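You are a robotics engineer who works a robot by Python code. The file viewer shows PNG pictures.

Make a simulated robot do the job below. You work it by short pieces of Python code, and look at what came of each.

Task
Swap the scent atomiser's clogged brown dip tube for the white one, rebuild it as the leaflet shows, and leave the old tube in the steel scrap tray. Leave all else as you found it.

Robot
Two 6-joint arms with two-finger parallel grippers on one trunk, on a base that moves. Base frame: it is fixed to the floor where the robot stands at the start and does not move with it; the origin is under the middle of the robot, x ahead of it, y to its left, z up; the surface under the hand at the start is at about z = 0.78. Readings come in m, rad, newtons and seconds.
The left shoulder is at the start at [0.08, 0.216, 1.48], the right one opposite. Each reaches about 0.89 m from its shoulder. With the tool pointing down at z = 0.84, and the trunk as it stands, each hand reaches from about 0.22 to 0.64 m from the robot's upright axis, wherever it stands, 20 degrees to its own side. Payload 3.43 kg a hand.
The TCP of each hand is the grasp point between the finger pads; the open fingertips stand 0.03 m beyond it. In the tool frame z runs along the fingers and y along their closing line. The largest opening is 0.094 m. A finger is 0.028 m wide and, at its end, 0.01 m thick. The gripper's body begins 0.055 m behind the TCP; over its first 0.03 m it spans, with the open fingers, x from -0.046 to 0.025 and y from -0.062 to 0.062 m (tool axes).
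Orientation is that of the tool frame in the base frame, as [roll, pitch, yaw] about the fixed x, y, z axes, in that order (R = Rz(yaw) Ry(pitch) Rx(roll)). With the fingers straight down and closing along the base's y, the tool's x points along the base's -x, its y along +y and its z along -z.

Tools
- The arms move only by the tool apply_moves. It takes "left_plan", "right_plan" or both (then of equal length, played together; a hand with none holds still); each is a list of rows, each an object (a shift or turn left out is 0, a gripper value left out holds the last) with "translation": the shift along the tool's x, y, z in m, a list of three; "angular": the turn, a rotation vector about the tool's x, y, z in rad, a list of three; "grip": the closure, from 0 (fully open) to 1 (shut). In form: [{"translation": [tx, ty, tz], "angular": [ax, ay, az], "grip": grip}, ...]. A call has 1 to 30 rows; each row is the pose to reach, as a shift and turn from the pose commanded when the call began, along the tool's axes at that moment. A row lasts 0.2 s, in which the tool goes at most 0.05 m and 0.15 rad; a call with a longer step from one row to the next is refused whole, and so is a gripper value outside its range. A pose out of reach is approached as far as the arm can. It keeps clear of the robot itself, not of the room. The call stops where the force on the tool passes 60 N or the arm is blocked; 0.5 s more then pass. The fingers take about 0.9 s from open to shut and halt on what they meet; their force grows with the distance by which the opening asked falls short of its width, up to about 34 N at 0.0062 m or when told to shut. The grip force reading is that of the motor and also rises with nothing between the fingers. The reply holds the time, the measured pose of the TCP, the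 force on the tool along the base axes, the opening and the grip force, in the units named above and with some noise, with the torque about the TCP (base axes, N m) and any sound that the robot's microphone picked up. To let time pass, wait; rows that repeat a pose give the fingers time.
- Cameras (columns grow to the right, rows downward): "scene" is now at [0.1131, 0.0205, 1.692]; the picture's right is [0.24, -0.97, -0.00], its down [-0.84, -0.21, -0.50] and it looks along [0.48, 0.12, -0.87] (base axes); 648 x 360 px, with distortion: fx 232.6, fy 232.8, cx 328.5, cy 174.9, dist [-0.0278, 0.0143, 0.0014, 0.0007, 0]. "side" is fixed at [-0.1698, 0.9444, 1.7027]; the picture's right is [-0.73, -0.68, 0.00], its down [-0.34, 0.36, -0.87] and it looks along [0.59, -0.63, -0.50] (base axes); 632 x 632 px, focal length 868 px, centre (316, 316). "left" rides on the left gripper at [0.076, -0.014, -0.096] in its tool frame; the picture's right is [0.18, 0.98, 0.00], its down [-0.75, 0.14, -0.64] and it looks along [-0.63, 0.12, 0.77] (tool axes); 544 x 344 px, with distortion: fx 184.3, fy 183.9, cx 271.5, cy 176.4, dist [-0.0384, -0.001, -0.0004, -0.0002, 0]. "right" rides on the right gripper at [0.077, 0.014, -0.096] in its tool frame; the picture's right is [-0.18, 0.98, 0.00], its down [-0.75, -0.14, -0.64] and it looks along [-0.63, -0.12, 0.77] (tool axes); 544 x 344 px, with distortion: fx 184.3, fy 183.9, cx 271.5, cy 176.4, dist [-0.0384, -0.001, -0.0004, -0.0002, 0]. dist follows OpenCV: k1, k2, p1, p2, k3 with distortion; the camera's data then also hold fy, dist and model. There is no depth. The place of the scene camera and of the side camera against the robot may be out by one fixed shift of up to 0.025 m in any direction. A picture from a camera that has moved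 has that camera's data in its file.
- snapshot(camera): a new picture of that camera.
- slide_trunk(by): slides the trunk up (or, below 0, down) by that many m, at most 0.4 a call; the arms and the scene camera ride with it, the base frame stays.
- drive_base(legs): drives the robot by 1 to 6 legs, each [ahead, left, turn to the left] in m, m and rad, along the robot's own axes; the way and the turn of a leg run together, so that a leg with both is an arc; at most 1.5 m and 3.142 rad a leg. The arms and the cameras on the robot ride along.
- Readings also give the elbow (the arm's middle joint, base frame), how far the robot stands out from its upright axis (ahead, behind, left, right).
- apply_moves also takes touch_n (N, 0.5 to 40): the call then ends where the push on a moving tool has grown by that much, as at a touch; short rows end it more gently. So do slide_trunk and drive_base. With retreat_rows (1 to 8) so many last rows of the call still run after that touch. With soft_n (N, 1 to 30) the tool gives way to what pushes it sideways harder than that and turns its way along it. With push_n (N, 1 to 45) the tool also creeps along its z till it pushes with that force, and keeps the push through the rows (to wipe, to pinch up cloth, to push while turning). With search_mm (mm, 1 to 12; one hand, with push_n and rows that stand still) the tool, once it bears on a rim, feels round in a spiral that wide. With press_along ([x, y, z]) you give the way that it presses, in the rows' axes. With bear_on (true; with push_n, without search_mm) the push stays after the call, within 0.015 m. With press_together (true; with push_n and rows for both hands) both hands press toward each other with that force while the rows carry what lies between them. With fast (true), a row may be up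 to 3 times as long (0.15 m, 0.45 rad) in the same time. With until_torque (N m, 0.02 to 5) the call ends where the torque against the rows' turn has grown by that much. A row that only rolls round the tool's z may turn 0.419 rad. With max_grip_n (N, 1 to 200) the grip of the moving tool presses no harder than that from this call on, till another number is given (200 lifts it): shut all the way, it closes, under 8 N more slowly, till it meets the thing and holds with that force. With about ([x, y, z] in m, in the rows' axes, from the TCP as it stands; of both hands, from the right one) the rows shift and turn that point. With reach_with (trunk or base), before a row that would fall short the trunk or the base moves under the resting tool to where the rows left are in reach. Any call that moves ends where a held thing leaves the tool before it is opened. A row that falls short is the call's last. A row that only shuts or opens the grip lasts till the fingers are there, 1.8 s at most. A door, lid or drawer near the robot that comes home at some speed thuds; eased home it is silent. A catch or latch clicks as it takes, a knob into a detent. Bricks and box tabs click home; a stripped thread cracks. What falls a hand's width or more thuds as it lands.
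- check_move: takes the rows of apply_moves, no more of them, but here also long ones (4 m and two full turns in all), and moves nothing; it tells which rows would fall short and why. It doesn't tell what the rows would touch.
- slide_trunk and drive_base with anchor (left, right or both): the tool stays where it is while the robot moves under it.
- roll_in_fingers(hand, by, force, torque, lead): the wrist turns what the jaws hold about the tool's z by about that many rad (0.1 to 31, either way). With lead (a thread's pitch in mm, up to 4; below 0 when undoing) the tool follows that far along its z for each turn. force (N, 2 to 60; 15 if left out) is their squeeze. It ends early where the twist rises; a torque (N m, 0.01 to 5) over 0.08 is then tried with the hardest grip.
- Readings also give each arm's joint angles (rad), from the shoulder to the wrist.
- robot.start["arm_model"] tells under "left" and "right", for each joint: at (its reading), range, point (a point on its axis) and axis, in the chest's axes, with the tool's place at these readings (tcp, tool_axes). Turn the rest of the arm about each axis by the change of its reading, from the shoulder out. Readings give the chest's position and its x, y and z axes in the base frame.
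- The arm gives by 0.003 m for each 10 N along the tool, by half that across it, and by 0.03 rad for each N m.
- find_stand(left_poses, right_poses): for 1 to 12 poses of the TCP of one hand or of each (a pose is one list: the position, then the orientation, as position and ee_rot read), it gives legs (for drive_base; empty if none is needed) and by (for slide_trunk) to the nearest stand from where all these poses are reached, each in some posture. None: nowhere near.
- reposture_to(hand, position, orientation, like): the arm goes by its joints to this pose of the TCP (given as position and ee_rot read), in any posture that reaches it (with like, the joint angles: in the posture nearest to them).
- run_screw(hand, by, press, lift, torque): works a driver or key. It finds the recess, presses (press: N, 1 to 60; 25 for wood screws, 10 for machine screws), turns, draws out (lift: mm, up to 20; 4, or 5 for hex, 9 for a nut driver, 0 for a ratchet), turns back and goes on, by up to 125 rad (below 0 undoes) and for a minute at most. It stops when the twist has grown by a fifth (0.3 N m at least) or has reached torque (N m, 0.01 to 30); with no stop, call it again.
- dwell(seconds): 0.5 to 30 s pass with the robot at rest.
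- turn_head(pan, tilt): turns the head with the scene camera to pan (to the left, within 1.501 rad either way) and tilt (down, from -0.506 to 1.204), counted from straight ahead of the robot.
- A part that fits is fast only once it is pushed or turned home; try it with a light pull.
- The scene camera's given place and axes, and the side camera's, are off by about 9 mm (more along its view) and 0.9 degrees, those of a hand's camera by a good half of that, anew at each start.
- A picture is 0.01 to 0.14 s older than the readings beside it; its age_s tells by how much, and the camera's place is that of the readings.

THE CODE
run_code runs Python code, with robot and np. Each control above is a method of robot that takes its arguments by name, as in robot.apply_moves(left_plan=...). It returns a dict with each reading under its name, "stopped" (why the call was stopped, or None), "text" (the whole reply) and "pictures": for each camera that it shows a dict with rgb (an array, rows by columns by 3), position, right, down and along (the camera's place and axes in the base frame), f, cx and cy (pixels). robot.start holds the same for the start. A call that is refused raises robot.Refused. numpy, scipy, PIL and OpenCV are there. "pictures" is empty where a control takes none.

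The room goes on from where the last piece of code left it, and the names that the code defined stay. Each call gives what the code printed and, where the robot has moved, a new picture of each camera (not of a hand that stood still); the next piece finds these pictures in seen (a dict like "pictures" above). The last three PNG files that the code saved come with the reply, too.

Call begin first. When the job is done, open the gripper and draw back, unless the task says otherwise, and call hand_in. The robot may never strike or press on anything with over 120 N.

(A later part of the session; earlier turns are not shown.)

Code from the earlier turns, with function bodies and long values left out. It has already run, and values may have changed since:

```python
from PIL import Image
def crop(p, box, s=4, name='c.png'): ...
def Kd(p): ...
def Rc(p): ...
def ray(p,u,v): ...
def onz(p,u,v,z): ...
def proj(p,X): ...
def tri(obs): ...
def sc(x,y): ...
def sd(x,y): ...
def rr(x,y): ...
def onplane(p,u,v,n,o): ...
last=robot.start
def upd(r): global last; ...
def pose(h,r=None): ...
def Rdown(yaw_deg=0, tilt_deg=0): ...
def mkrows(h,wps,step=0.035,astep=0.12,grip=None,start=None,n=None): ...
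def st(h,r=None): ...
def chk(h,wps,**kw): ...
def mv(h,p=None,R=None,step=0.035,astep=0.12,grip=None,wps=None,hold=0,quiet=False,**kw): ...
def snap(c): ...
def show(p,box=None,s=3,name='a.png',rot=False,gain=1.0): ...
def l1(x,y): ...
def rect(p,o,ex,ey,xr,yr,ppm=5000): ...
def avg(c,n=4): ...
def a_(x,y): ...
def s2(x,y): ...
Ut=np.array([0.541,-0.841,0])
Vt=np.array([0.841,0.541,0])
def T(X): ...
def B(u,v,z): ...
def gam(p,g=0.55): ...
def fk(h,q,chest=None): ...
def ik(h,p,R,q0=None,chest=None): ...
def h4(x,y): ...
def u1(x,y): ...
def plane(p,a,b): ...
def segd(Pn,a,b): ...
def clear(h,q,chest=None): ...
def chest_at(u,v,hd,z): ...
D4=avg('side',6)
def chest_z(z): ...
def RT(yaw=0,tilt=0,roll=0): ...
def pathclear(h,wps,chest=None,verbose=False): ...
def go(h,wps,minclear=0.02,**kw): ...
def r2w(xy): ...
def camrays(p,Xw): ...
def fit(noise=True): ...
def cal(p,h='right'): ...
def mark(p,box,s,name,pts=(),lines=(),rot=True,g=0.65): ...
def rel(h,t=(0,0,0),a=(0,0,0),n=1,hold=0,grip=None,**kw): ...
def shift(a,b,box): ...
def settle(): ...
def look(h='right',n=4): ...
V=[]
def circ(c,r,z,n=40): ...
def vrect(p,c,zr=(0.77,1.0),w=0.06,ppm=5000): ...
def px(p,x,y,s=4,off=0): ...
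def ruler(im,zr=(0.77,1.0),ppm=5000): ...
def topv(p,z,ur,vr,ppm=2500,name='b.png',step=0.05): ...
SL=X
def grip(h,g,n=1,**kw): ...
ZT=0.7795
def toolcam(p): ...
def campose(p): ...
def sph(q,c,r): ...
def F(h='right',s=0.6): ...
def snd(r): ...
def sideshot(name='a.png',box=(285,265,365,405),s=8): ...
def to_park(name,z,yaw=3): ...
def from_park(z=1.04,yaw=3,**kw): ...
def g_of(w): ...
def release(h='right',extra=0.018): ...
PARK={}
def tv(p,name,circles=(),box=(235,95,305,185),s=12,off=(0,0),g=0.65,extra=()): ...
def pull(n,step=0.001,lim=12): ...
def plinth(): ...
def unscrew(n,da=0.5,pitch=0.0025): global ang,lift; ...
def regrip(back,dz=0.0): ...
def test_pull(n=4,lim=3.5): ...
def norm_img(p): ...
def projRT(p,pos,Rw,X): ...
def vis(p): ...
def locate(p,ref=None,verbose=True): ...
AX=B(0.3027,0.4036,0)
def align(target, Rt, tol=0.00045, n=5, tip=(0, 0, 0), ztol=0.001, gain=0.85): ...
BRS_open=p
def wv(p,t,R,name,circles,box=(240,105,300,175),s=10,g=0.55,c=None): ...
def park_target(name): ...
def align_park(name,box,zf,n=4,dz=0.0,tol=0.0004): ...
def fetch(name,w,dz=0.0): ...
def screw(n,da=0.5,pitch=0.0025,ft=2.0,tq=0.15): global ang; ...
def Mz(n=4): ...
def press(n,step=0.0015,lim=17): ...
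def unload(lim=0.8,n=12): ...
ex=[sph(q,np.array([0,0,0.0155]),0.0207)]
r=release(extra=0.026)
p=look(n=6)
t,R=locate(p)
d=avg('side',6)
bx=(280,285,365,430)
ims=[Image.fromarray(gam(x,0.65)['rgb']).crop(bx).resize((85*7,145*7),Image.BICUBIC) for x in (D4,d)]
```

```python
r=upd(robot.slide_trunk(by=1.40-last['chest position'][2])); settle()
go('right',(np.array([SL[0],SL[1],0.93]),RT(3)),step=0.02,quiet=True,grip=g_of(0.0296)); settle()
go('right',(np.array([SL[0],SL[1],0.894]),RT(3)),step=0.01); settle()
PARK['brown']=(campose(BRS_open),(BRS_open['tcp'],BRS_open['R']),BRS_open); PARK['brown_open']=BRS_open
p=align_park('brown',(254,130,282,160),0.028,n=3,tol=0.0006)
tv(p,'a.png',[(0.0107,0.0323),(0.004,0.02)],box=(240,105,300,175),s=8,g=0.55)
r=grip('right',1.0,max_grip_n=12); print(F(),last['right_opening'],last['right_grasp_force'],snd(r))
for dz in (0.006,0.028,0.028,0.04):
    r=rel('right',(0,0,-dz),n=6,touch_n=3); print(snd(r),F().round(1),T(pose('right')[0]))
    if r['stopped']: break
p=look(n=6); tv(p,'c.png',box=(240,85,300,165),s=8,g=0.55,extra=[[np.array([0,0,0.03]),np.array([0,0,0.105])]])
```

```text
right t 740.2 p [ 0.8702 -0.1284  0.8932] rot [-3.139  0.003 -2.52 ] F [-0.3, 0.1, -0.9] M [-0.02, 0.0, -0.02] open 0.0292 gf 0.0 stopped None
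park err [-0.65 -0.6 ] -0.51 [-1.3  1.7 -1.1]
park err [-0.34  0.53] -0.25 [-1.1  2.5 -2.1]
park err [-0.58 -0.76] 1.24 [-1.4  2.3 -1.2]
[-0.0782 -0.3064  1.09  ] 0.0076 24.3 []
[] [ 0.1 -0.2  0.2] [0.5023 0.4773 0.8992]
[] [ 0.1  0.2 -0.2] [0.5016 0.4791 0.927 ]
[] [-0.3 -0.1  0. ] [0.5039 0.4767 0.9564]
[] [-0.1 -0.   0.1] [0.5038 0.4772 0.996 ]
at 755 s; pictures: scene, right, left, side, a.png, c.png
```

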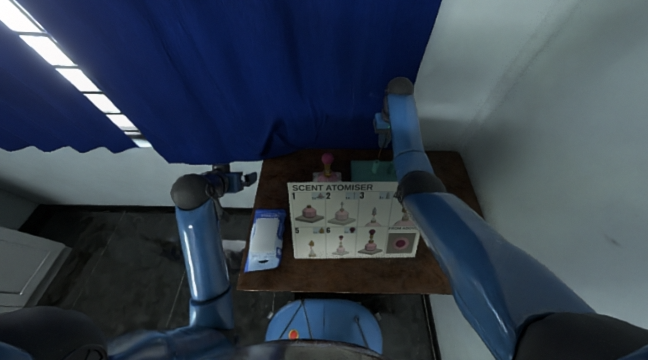

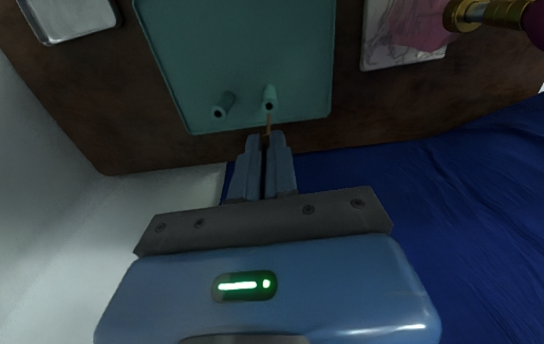

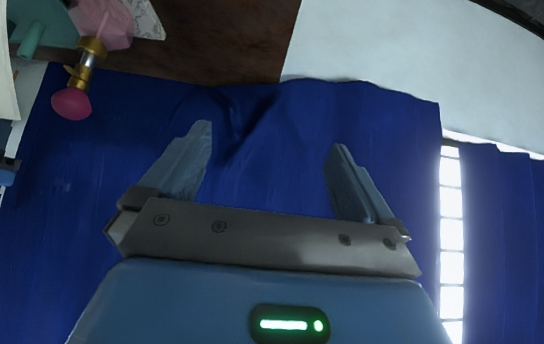

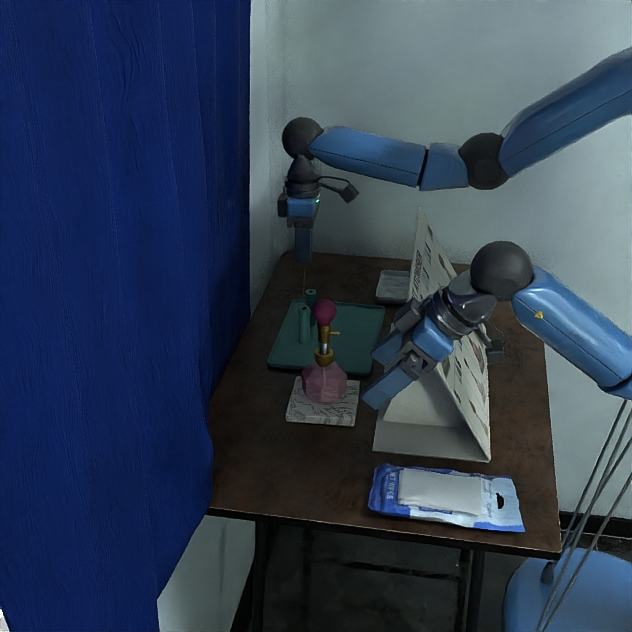

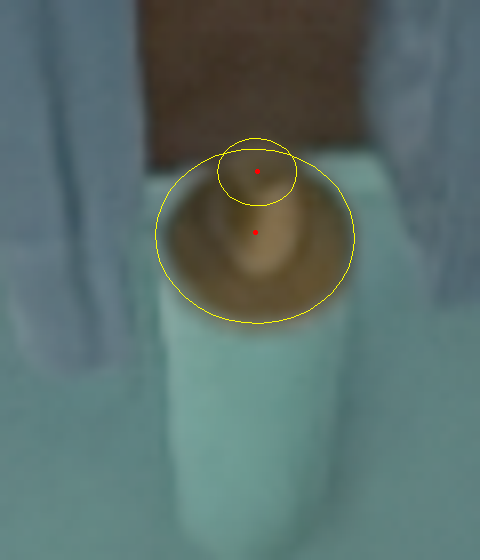

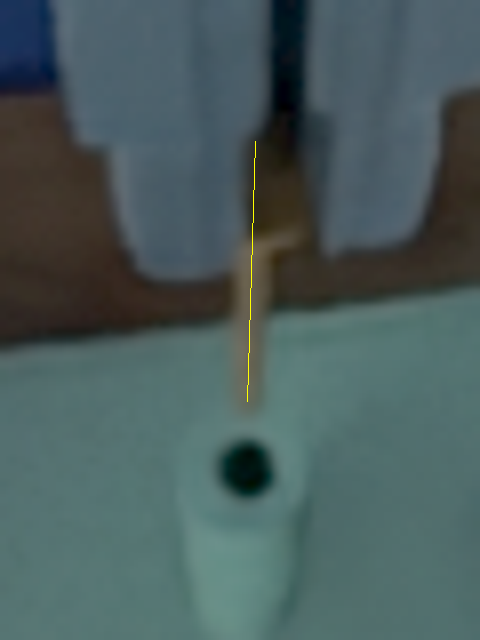

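```python
r=upd(robot.slide_trunk(by=1.452-last['chest position'][2])); settle()
go('right',[(B(0.71,0.38,1.04),RT(3)),(B(0.75,0.20,0.95),RT(0))],step=0.03); settle()
print(last['right_joint angles'])
for yaw in (0,-20,-35):
  for sgn in (1,-1):
    q=np.array(last['right_joint angles']); out=[]
    tip=B(0.765,0.18,0.7795+0.0025)
    seq=[(B(0.75,0.20,0.95),RT(0,0,sgn*90)),(B(0.75,0.20,0.95),RT(yaw,0,sgn*179))]
    for th,h in [(20,0.05),(45,0.05),(60,0.04),(70,0.03),(70,0)]:
        R=RT(yaw,th,sgn*179.99); seq.append((tip+[0,0,h]-R[:,2]*0.105,R))
    print(yaw,sgn)
    for p_,R in seq:
        q,e=ik('right',p_,R,q); pts=fk('right',q)[2]; print('   ',q.round(2),round(e,4),round(clear('right',q),3),T(pts[3]).round(2),T(pts[5]).round(2))
```

```text
right t 759.8 p [ 0.7724 -0.4861  0.9499] rot [-3.141 -0.003 -2.571] F [-0.1, 0.6, 0.2] M [-0.01, 0.02, 0.0] open 0.0076 gf 24.1 stopped None
[0.63, 0.157, 0.0, 1.703, 0.0, -1.861, -0.621]
0 1
    [ 0.63  0.15  0.    1.71 -0.   -1.86  0.94] 0.0 0.059 [ 0.57 -0.05  1.1 ] [0.75 0.2  1.16]
    [ 0.63  0.15  0.    1.71 -0.   -1.86  2.5 ] 0.0 0.113 [ 0.57 -0.05  1.1 ] [0.75 0.2  1.16]
    [ 0.9  -0.08  0.    1.88  0.27 -1.58  2.28] 0.0 0.153 [ 0.52 -0.12  1.09] [0.76 0.07 1.12]
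    [ 1.24 -0.23  0.    1.8   0.76 -1.33  1.81] 0.0 0.177 [ 0.47 -0.15  1.09] [ 0.76 -0.04  1.05]
    [ 1.42 -0.22  0.    1.54  1.08 -1.31  1.43] 0.0 0.179 [ 0.47 -0.14  1.09] [ 0.76 -0.09  0.98]
    [ 1.51 -0.15  0.    1.27  1.28 -1.36  1.17] 0.0 0.175 [ 0.49 -0.13  1.09] [ 0.76 -0.11  0.92]
    [ 1.51 -0.09  0.    1.1   1.3  -1.33  1.06] 0.0 0.166 [ 0.52 -0.13  1.09] [ 0.76 -0.11  0.89]
0 -1
    [ 0.63  0.15  0.    1.71 -0.   -1.86 -2.2 ] 0.0 0.113 [ 0.57 -0.05  1.1 ] [0.75 0.2  1.16]
    [ 0.41  0.1   0.    1.73 -0.17 -1.78 -3.  ] 0.1314 0.042 [ 0.54 -0.06  1.09] [0.66 0.23 1.14]
    [ 0.41 -0.28  0.    1.94 -0.35 -1.19 -3.  ] 0.141 0.057 [ 0.49 -0.19  1.09] [0.61 0.11 1.08]
    [ 0.53 -0.49  0.    1.86 -0.41 -0.48 -3.  ] 0.137 0.078 [ 0.44 -0.25  1.11] [0.59 0.01 1.01]
    [ 1.42 -0.22  0.    1.54 -2.06  1.31 -1.71] 0.0 0.179 [ 0.47 -0.14  1.09] [ 0.76 -0.09  0.98]
    [ 1.51 -0.15  0.    1.28 -1.86  1.36 -1.97] 0.0 0.175 [ 0.49 -0.13  1.09] [ 0.76 -0.11  0.92]
    [ 1.51 -0.09  0.    1.1  -1.84  1.33 -2.08] 0.0 0.166 [ 0.52 -0.13  1.09] [ 0.76 -0.11  0.89]
-20 1
    [ 0.63  0.15  0.    1.71 -0.   -1.86  0.94] 0.0 0.059 [ 0.57 -0.05  1.1 ] [0.75 0.2  1.16]
    [ 0.63  0.15  0.    1.71 -0.   -1.86  2.85] 0.0 0.113 [ 0.57 -0.05  1.1 ] [0.75 0.2  1.16]
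    [ 0.81 -0.15  0.    1.94  0.15 -1.48  2.7 ] 0.0 0.134 [ 0.5  -0.14  1.09] [0.73 0.08 1.12]
    [ 1.05 -0.41  0.    1.93  0.59 -0.96  2.24] 0.0 0.141 [ 0.42 -0.18  1.1 ] [ 0.69 -0.03  1.05]
    [ 1.24 -0.44  0.    1.7   1.13 -0.83  1.63] 0.0 0.136 [ 0.4  -0.17  1.11] [ 0.67 -0.07  0.98]
    [ 1.35 -0.39  0.    1.46  1.5  -0.91  1.2 ] 0.0 0.127 [ 0.41 -0.15  1.1 ] [ 0.67 -0.09  0.92]
    [ 1.35 -0.33  0.    1.31  1.58 -0.91  1.08] 0.0 0.116 [ 0.43 -0.15  1.1 ] [ 0.67 -0.09  0.89]
-20 -1
    [ 0.63  0.15  0.    1.71 -0.   -1.86 -2.2 ] 0.0 0.113 [ 0.57 -0.05  1.1 ] [0.75 0.2  1.16]
    [ 0.52  0.14  0.    1.71 -0.07 -1.85 -3.  ] 0.0706 0.078 [ 0.55 -0.05  1.1 ] [0.71 0.22 1.15]
    [ 0.52 -0.21  0.    1.96 -0.19 -1.36 -3.  ] 0.0806 0.078 [ 0.49 -0.16  1.09] [0.65 0.12 1.11]
    [ 0.57 -0.49  0.    1.94 -0.25 -0.62 -3.  ] 0.0724 0.088 [ 0.44 -0.25  1.11] [0.6  0.02 1.04]
    [ 0.66 -0.53  0.    1.71 -0.28 -0.1  -3.  ] 0.0691 0.084 [ 0.42 -0.25  1.12] [ 0.59 -0.03  0.97]
    [ 1.35 -0.39  0.    1.46 -1.64  0.91 -1.94] 0.0 0.127 [ 0.41 -0.15  1.1 ] [ 0.67 -0.09  0.92]
    [ 1.35 -0.33  0.    1.31 -1.57  0.91 -2.07] 0.0 0.116 [ 0.43 -0.15  1.1 ] [ 0.67 -0.09  0.89]
-35 1
    [ 0.63  0.15  0.    1.71 -0.   -1.86  0.94] 0.0 0.059 [ 0.57 -0.05  1.1 ] [0.75 0.2  1.16]
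    [ 0.66  0.15  0.    1.71  0.02 -1.86  3.  ] 0.0186 0.121 [ 0.57 -0.06  1.1 ] [0.76 0.19 1.15]
    [ 0.74 -0.17  0.    1.96  0.06 -1.45  3.  ] 0.0052 0.121 [ 0.5  -0.15  1.09] [0.71 0.09 1.12]
    [ 0.79 -0.47  0.    1.97  0.18 -0.73  2.89] 0.0 0.112 [ 0.42 -0.22  1.11] [0.64 0.   1.05]
    [ 0.85 -0.53  0.    1.75  0.83 -0.27  2.21] 0.0 0.101 [ 0.4  -0.23  1.12] [ 0.61 -0.04  0.98]
    [ 0.67 -0.5   0.    1.53  0.12  0.19  3.  ] 0.0176 0.077 [ 0.42 -0.24  1.12] [ 0.58 -0.04  0.92]
    [ 0.66 -0.45  0.    1.38  0.12  0.29  3.  ] 0.0184 0.064 [ 0.44 -0.23  1.11] [ 0.58 -0.04  0.89]
-35 -1
    [ 0.63  0.15  0.    1.71 -0.   -1.86 -2.2 ] 0.0 0.113 [ 0.57 -0.05  1.1 ] [0.75 0.2  1.16]
    [ 0.6   0.15  0.    1.71 -0.02 -1.86 -3.  ] 0.0245 0.101 [ 0.56 -0.05  1.1 ] [0.74 0.21 1.15]
    [ 0.6  -0.18  0.    1.96 -0.1  -1.43 -3.  ] 0.0332 0.095 [ 0.5  -0.15  1.09] [0.67 0.11 1.12]
    [ 0.62 -0.48  0.    1.96 -0.14 -0.69 -3.  ] 0.0226 0.095 [ 0.43 -0.24  1.11] [0.61 0.02 1.05]
    [ 0.67 -0.54  0.    1.75 -0.16 -0.16 -3.  ] 0.017 0.089 [ 0.42 -0.25  1.12] [ 0.59 -0.03  0.98]
    [ 0.89 -0.5   0.    1.52 -0.96  0.32 -2.3 ] 0.0 0.09 [ 0.4  -0.22  1.12] [ 0.6  -0.06  0.92]
    [ 0.89 -0.44  0.    1.37 -0.77  0.38 -2.51] 0.0 0.077 [ 0.42 -0.21  1.11] [ 0.6  -0.06  0.89]
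at 760 s; pictures: scene, right, left, side
```

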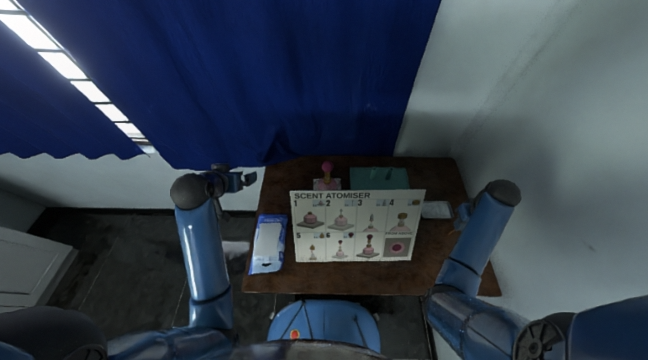

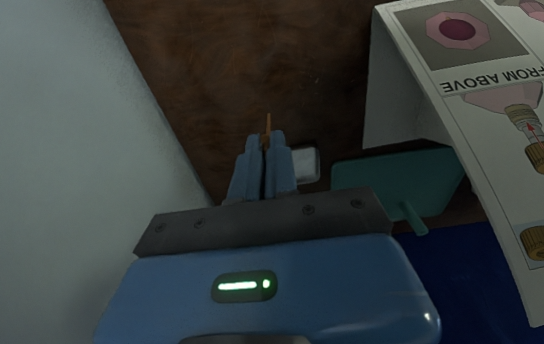

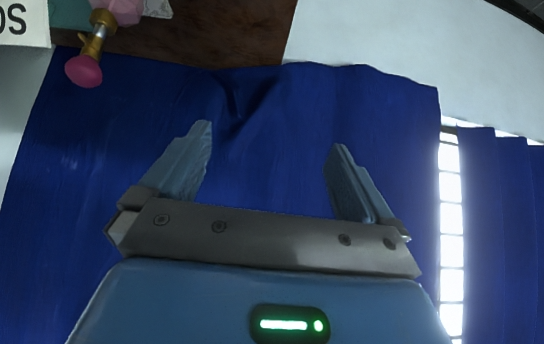

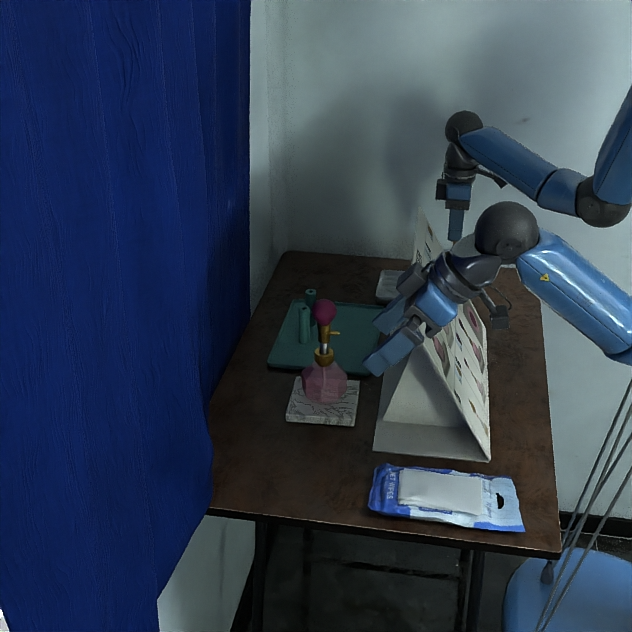

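```python
tip=B(0.765,0.18,ZT+0.0025)
r=go('right',[(B(0.75,0.20,0.95),RT(0,0,90)),(B(0.75,0.20,0.95),RT(0,0,179))],astep=0.14); settle()
seq=[]
for th,h in [(20,0.05),(45,0.05),(60,0.04),(72,0.03)]:
    R=RT(0,th,180); seq.append((tip+[0,0,h]-R[:,2]*0.105,R))
if r: r=go('right',seq,step=0.02,astep=0.08); settle()
print(last['right_joint angles'],T(pose('right')[0]))
p=look(); mark(p,(200,60,340,200),6,'a.png',rot=False,g=0.55)
```

```text
right t 765.4 p [ 0.7691 -0.4846  0.9504] rot [ 3.138 -0.006  0.587] F [-0.2, -0.2, -0.2] M [-0.02, 0.0, 0.0] open 0.0076 gf 23.8 stopped None
NOT MOVED 0.079 0.0 [ 1.5216 -0.13    0.      1.2196  1.3133 -1.3802  1.1231] right hand would fall short: row 11, 12, 13, 14, 15, 16, 17, 18 (row 11: the arm would meet the robot's body; short by 0.005 m and 0.052 rad; another posture of the arm reaches the last pose; with reach_with the robot looks for a place from which the rows are in reach)
[0.63, 0.145, 0.0, 1.719, 0.0, -1.861, 2.501] [0.7471 0.1994 0.9504]
at 766 s; pictures: scene, right, side, a.png
```

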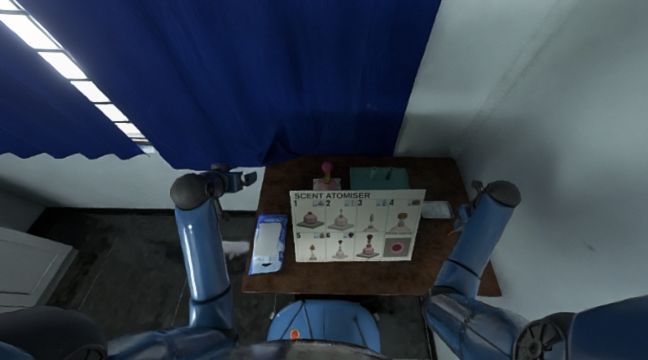

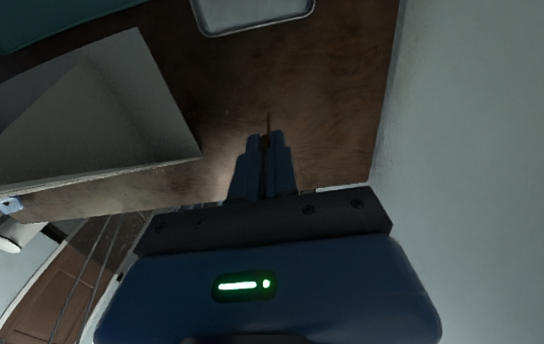

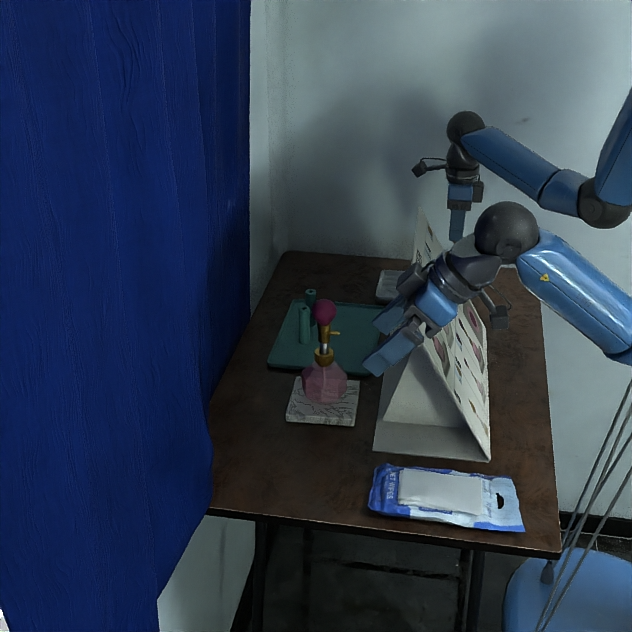

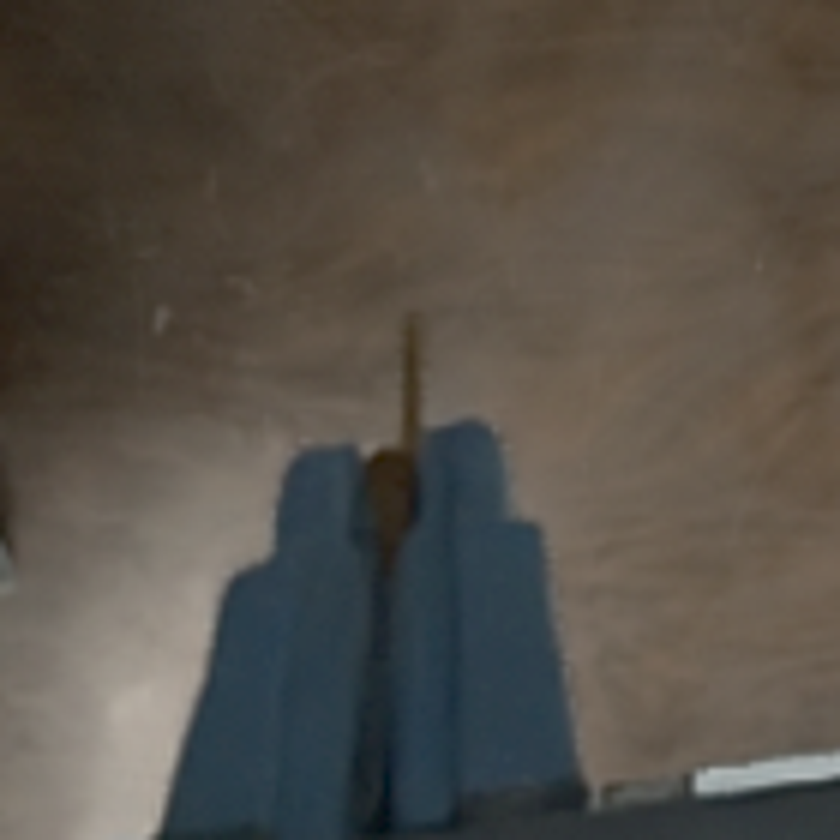

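```python
def layseq(u,v,yaw,th=72):
    tip=B(u,v,ZT+0.0025); seq=[]
    for t_,h in [(20,0.04),(45,0.025),(60,0.025),(th,0.022)]:
        R=RT(yaw,t_,180); seq.append((tip+[0,0,h]-R[:,2]*0.105,R))
    return seq
for u,v,yaw in [(0.78,0.21,0),(0.77,0.21,8),(0.78,0.22,8),(0.76,0.22,13)]:
    s=layseq(u,v,yaw); cl,em,q=pathclear('right',s); pts=fk('right',q)[2]
    print(u,v,yaw,round(cl,3),q.round(2),T(pts[3]).round(2),T(pts[5]).round(2)); chk('right',s+[(s[-1][0]-[0,0,0.024],None)],step=0.03,astep=0.1)
```

```text
0.78 0.21 0 0.082 [ 1.41 -0.06  0.    1.12  1.37 -1.28  1.11] [ 0.52 -0.13  1.09] [ 0.78 -0.08  0.9 ]
every row is in reach
0.77 0.21 8 0.081 [ 1.42  0.03  0.    1.02  1.3  -1.4   1.07] [ 0.56 -0.12  1.09] [ 0.81 -0.08  0.9 ]
every row is in reach
0.78 0.22 8 0.083 [ 1.39  0.06  0.    0.98  1.32 -1.38  1.07] [ 0.57 -0.12  1.09] [ 0.82 -0.07  0.9 ]
every row is in reach
0.76 0.22 13 0.078 [ 1.38  0.08  0.    0.95  1.28 -1.44  1.05] [ 0.58 -0.12  1.09] [ 0.83 -0.07  0.9 ]
every row is in reach
at 766 s; pictures: scene, side
```

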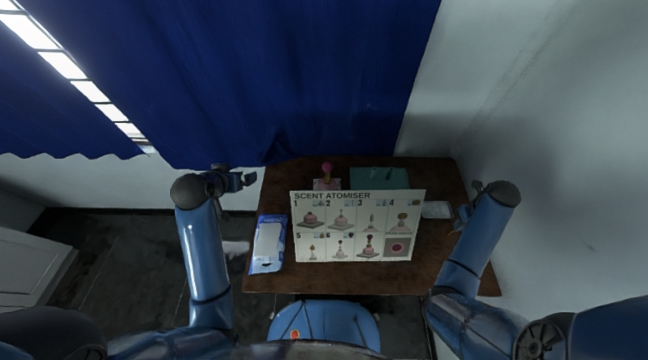

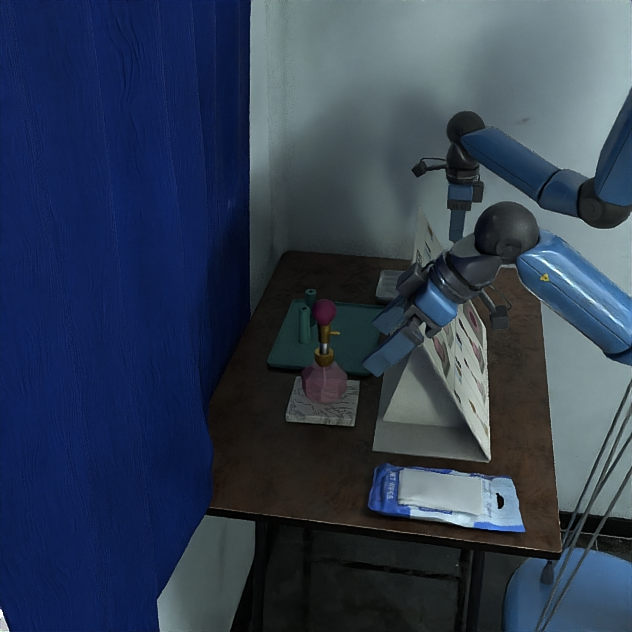

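```python
s=layseq(0.77,0.21,8)
r=go('right',s,step=0.02,astep=0.08); settle()
def tipz():
    p=look(n=2); t=(p['tcp']+campose(p)[0])/2; return t+p['R'][:,2]*0.105,p
tp,p=tipz(); print(T(tp))
if r:
    dz=tp[2]-(ZT+0.0025)
    r=rel('right',pose('right')[1].T@np.array([0,0,-dz]),n=14,touch_n=1.8); print(snd(r),F().round(1))
    tp,p=tipz(); print(T(tp),T(p['tcp'])); mark(p,(220,80,320,170),8,'a.png',rot=False,g=0.55)
```

```text
right t 770.4 p [ 0.7155 -0.5643  0.8339] rot [-3.12  -1.253  0.692] F [0.0, -0.6, 0.1] M [0.04, -0.01, 0.0] open 0.0076 gf 23.9 stopped None
[0.771  0.2106 0.8013]
[] [ 0.   0.2 -0.1]
[0.7705 0.2113 0.7831] [0.7857 0.1131 0.8158]
at 775 s; pictures: scene, right, side, a.png
```

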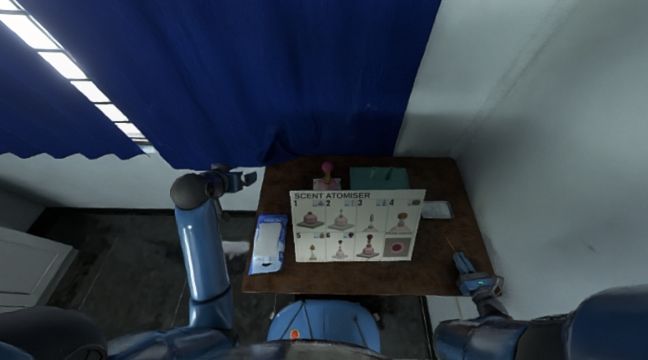

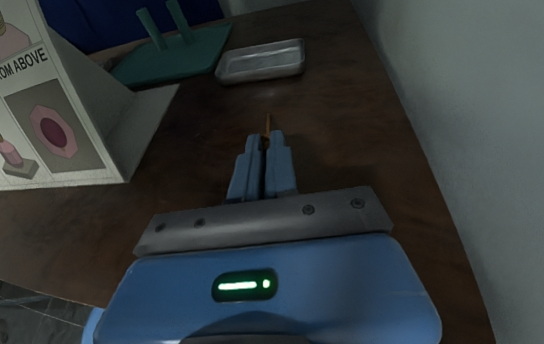

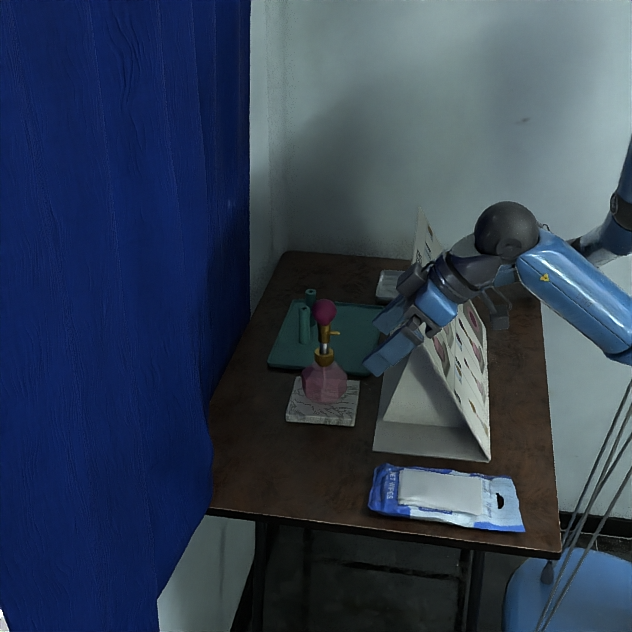

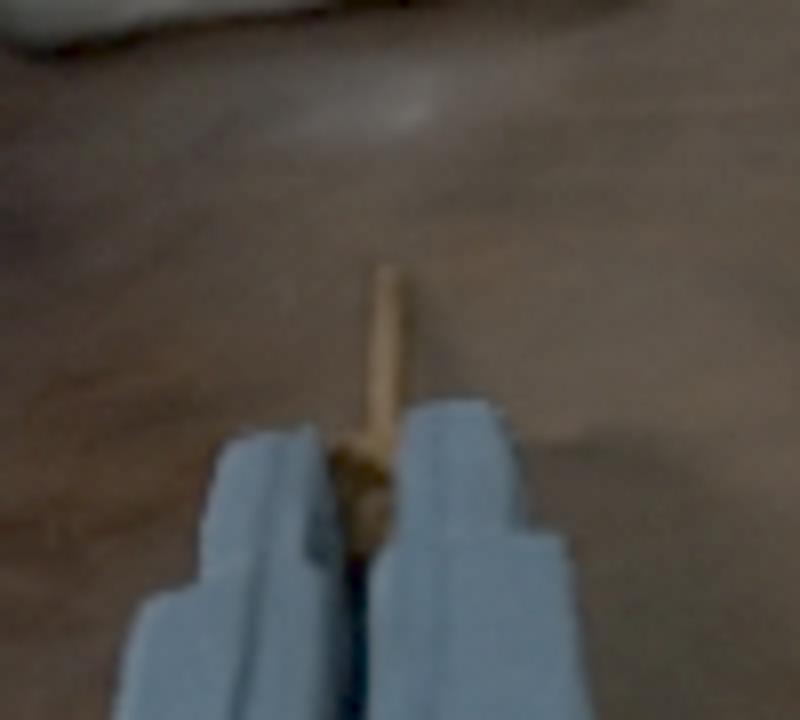

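```python
r=rel('right',pose('right')[1].T@np.array([0,0,-0.004]),n=4,touch_n=2); print(snd(r),F().round(1),T(pose('right')[0]))
r=grip('right',g_of(0.0115)); print(snd(r),last['right_opening']); r=upd(robot.dwell(seconds=1.0)); print(snd(r))
p=look(); mark(p,(220,80,320,170),6,'a.png',rot=False,g=0.55)
r=upd(robot.apply_moves(right_plan=[{'grip':g_of(w_)} for w_ in (0.015,0.02,0.025,0.03,0.035)])); r=upd(robot.dwell(seconds=1.0)); print(snd(r))
p=look(); mark(p,(220,80,320,170),6,'b.png',rot=False,g=0.55)
rel('right',pose('right')[1].T@np.array([0,0,0.04]),n=5); r=upd(robot.dwell(seconds=1.0))
p=look(); mark(p,(200,80,340,220),6,'c.png',rot=False,g=0.55)
```

```text
[] [ 0.3 -0.3  0.6] [0.7851 0.112  0.812 ]
[] 0.0115
[]
[]
at 783 s; pictures: scene, right, side, a.png, b.png, c.png
```

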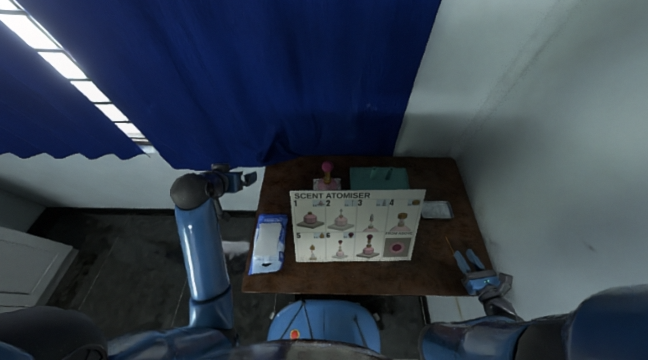

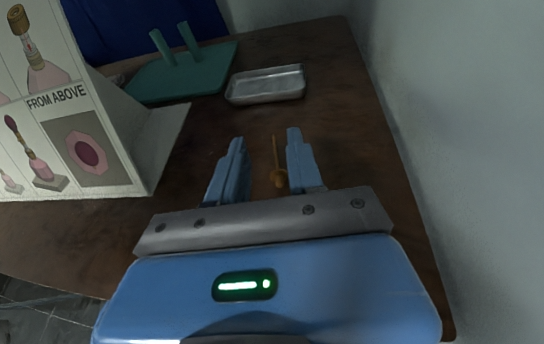

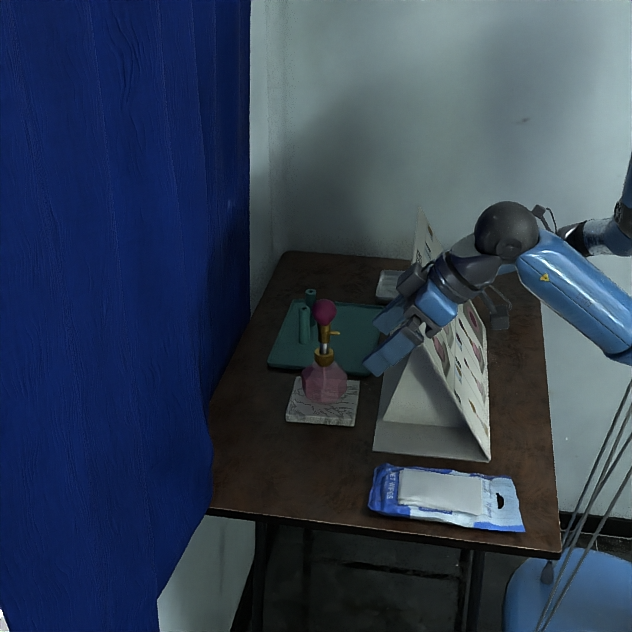

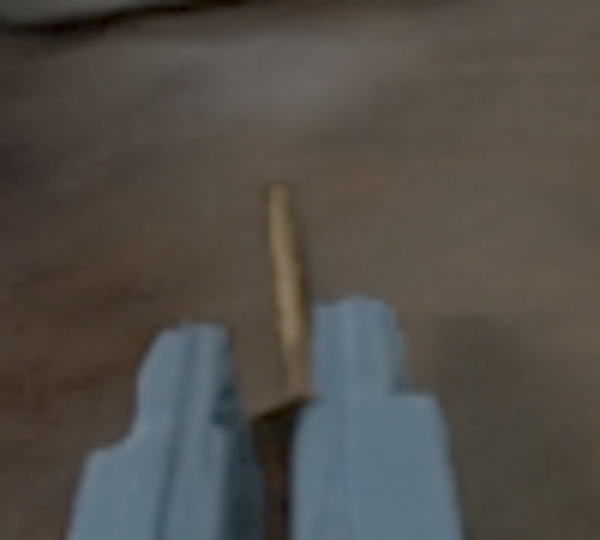

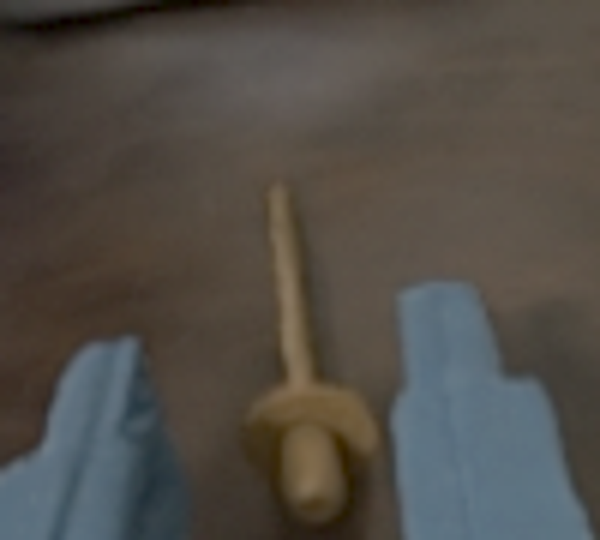

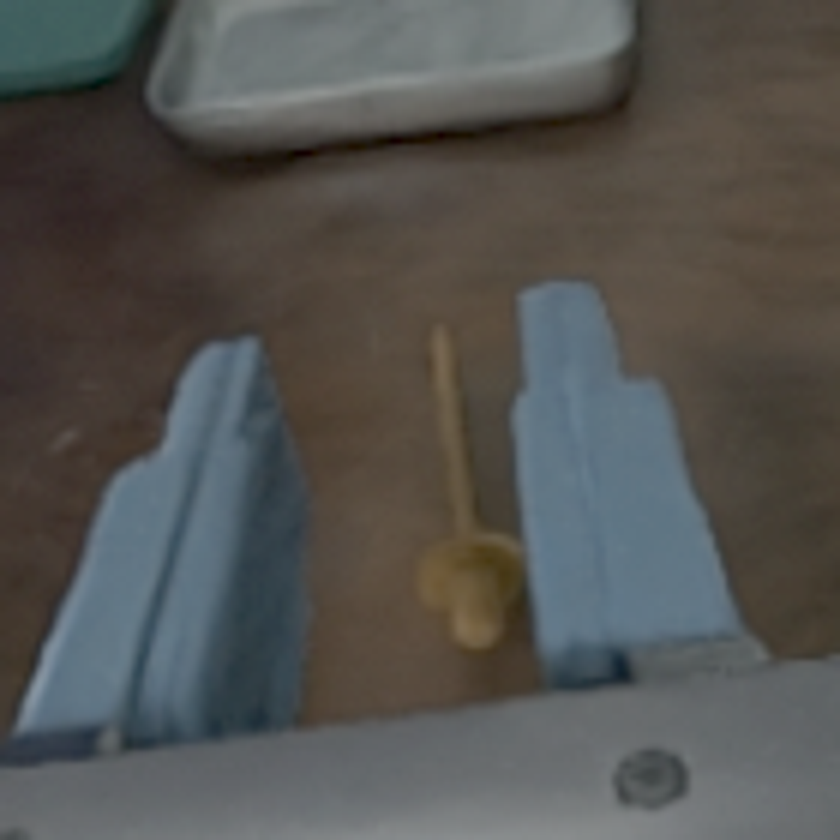

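```python
tp0=onz(p,200+440/6-0.5,80+328/6-0.5,ZT+0.003); fl0=onz(p,200+472/6-0.5,80+575/6-0.5,ZT+0.0097); print(T(tp0),T(fl0))
r=go('right',[(B(0.785,0.14,0.88),RT(8,50,180)),(B(0.78,0.19,0.90),RT(8,20,180)),(B(0.775,0.19,0.90),RT(4,0,179))],step=0.025,astep=0.1); settle()
if r:
    mid=fl0+(tp0-fl0)*0.36
    r=go('right',[(B(0.775,0.18,0.90),RT(4,0,90)),(np.array([mid[0],mid[1],0.86]),RT(8,0,0))],astep=0.14); settle()
    TB=look(n=6); topv(TB,ZT+0.006,(0.73,0.83),(0.11,0.24),7000,'a.png',0.01)
```

```text
[0.7706 0.2155 0.7825] [0.7832 0.1447 0.7892]
right t 786.4 p [ 0.7752 -0.5127  0.9009] rot [3.137 0.    0.657] F [-0.3, -0.2, -1.0] M [0.02, 0.03, 0.02] open 0.0345 gf 0.1 stopped None
NOT MOVED 0.077 0.0 [ 0.7356  0.1277  0.      1.4591 -0.0002 -1.5866 -0.8696] right hand would fall short: row 24 (row 24: joint 6 at its end (1 is at the shoulder); short by 0.002 m and 2.409 rad; another posture of the arm reaches the last pose; with reach_with the robot looks for a place from which the rows are in reach)
at 787 s; pictures: scene, right, side, a.png
```

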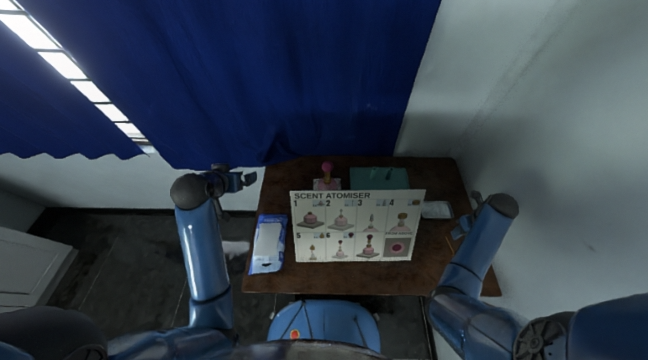

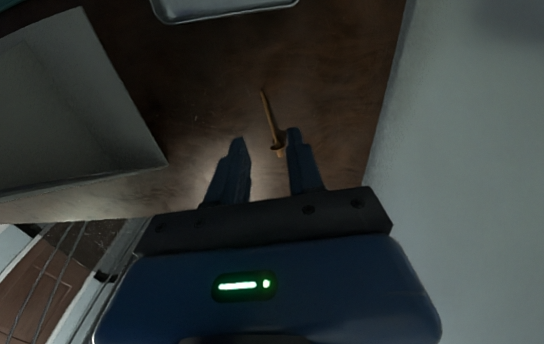

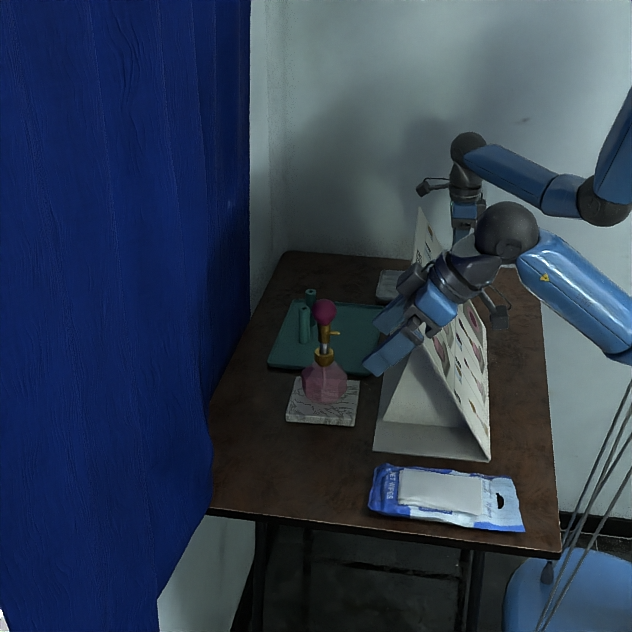

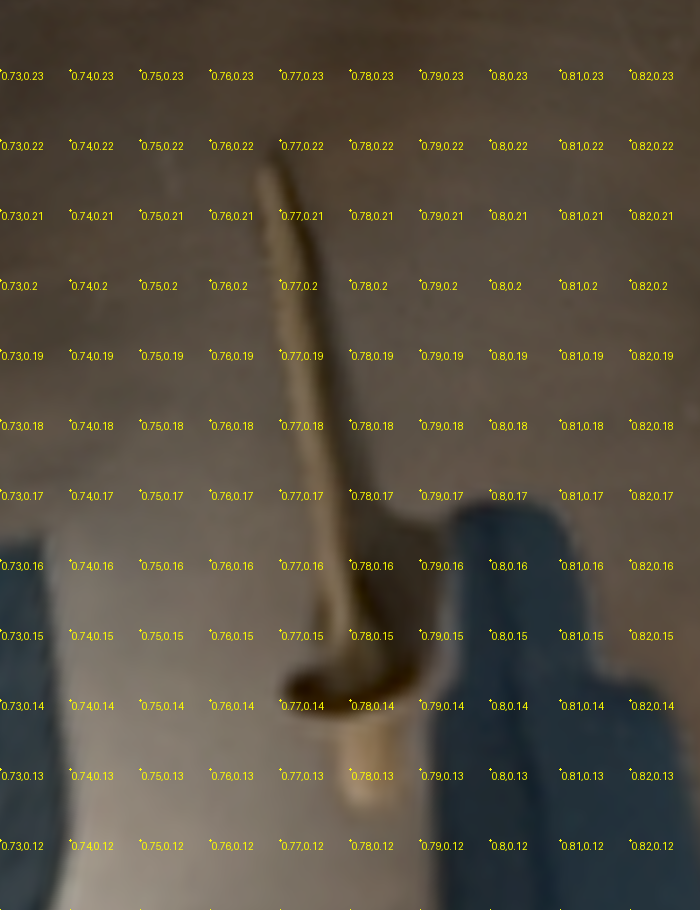

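```python
G=B(0.7768,0.1715,0)
r=go('right',[(G+[0,0,0.835],RT(9,0,180))],step=0.02,grip=g_of(0.03)); settle()
p=look(n=6); t,R=campose(p); print(T(t),T(p['tcp']))
ln_=[[B(0.7695,0.217,ZT+0.003),B(0.781,0.1435,ZT+0.0097)]]
mark(p,(220,70,320,190),7,'a.png',[G+[0,0,ZT+0.007]],ln_,rot=False,g=0.55)
```

```text
right t 788.7 p [ 0.7601 -0.5237  0.8346] rot [-3.139  0.004  0.731] F [-0.3, -0.3, -0.9] M [0.03, -0.02, 0.0] open 0.0345 gf 0.1 stopped None
[0.7764 0.1703 0.8339] [0.7755 0.1709 0.8349]
at 789 s; pictures: scene, right, side, a.png
```

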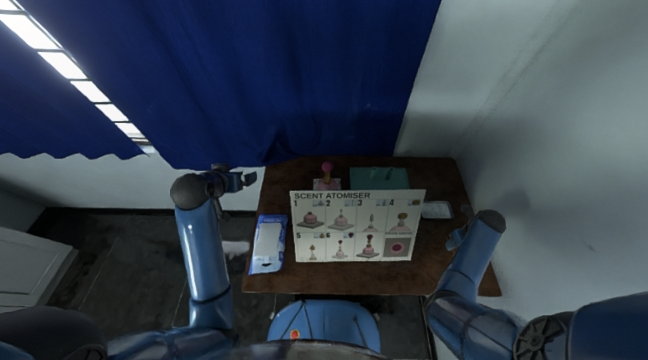

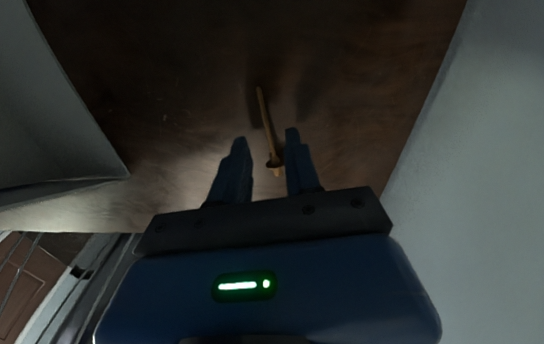

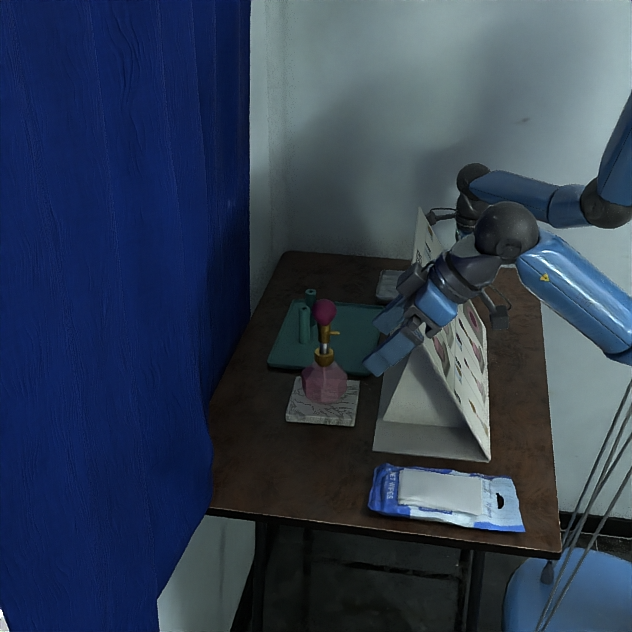

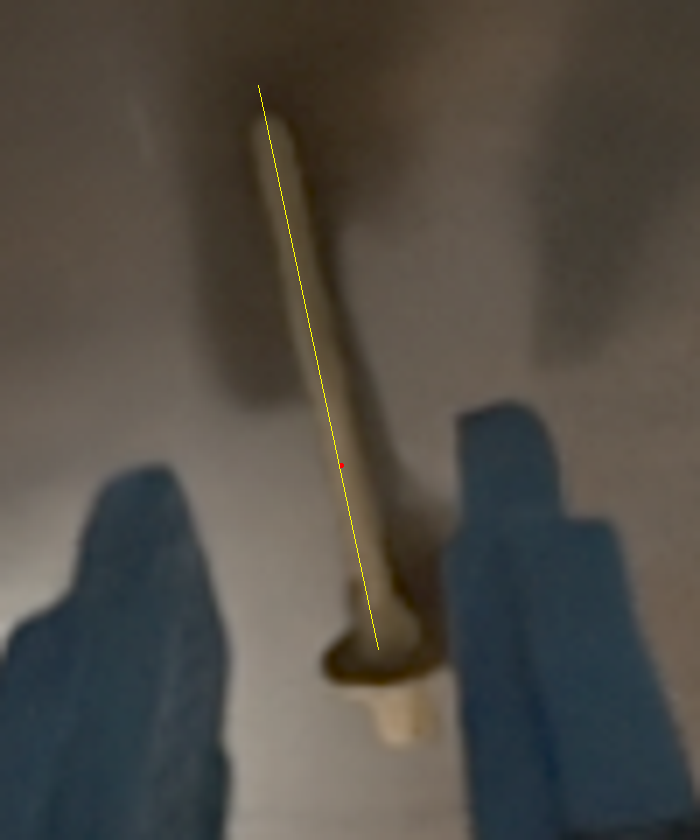

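```python
r=mv('right',G+0.0006*Ut+[0,0,0.811],RT(9,0,180),step=0.003,touch_n=3); settle(); print(T(pose('right')[0]),T(campose(look(n=1))[0]),F().round(1))
r=grip('right',1.0,max_grip_n=10); print(F().round(1),last['right_opening'],last['right_grasp_force'],snd(r))
p=look(); mark(p,(220,70,320,200),6,'a.png',rot=False,g=0.55); zg=(p['tcp'][2]+campose(p)[0][2])/2
r=rel('right',(0,0,-0.05),n=8); settle(); print(snd(r),last['right_opening'])
p=look(); mark(p,(220,70,320,200),6,'b.png',rot=False,g=0.55)
```

```text
right t 791.2 p [ 0.7636 -0.5251  0.8098] rot [-3.139 -0.004  0.731] F [-0.7, 0.6, -0.6] M [-0.01, 0.01, 0.01] open 0.0304 gf 0.1 stopped None
[0.7784 0.173  0.8098] [0.7796 0.1717 0.8105] [-0.1 -0.1  0.4]
[0.1 0.4 1.1] 0.0034 11.6 []
[] 0.0034
at 797 s; pictures: scene, right, side, a.png, b.png
```

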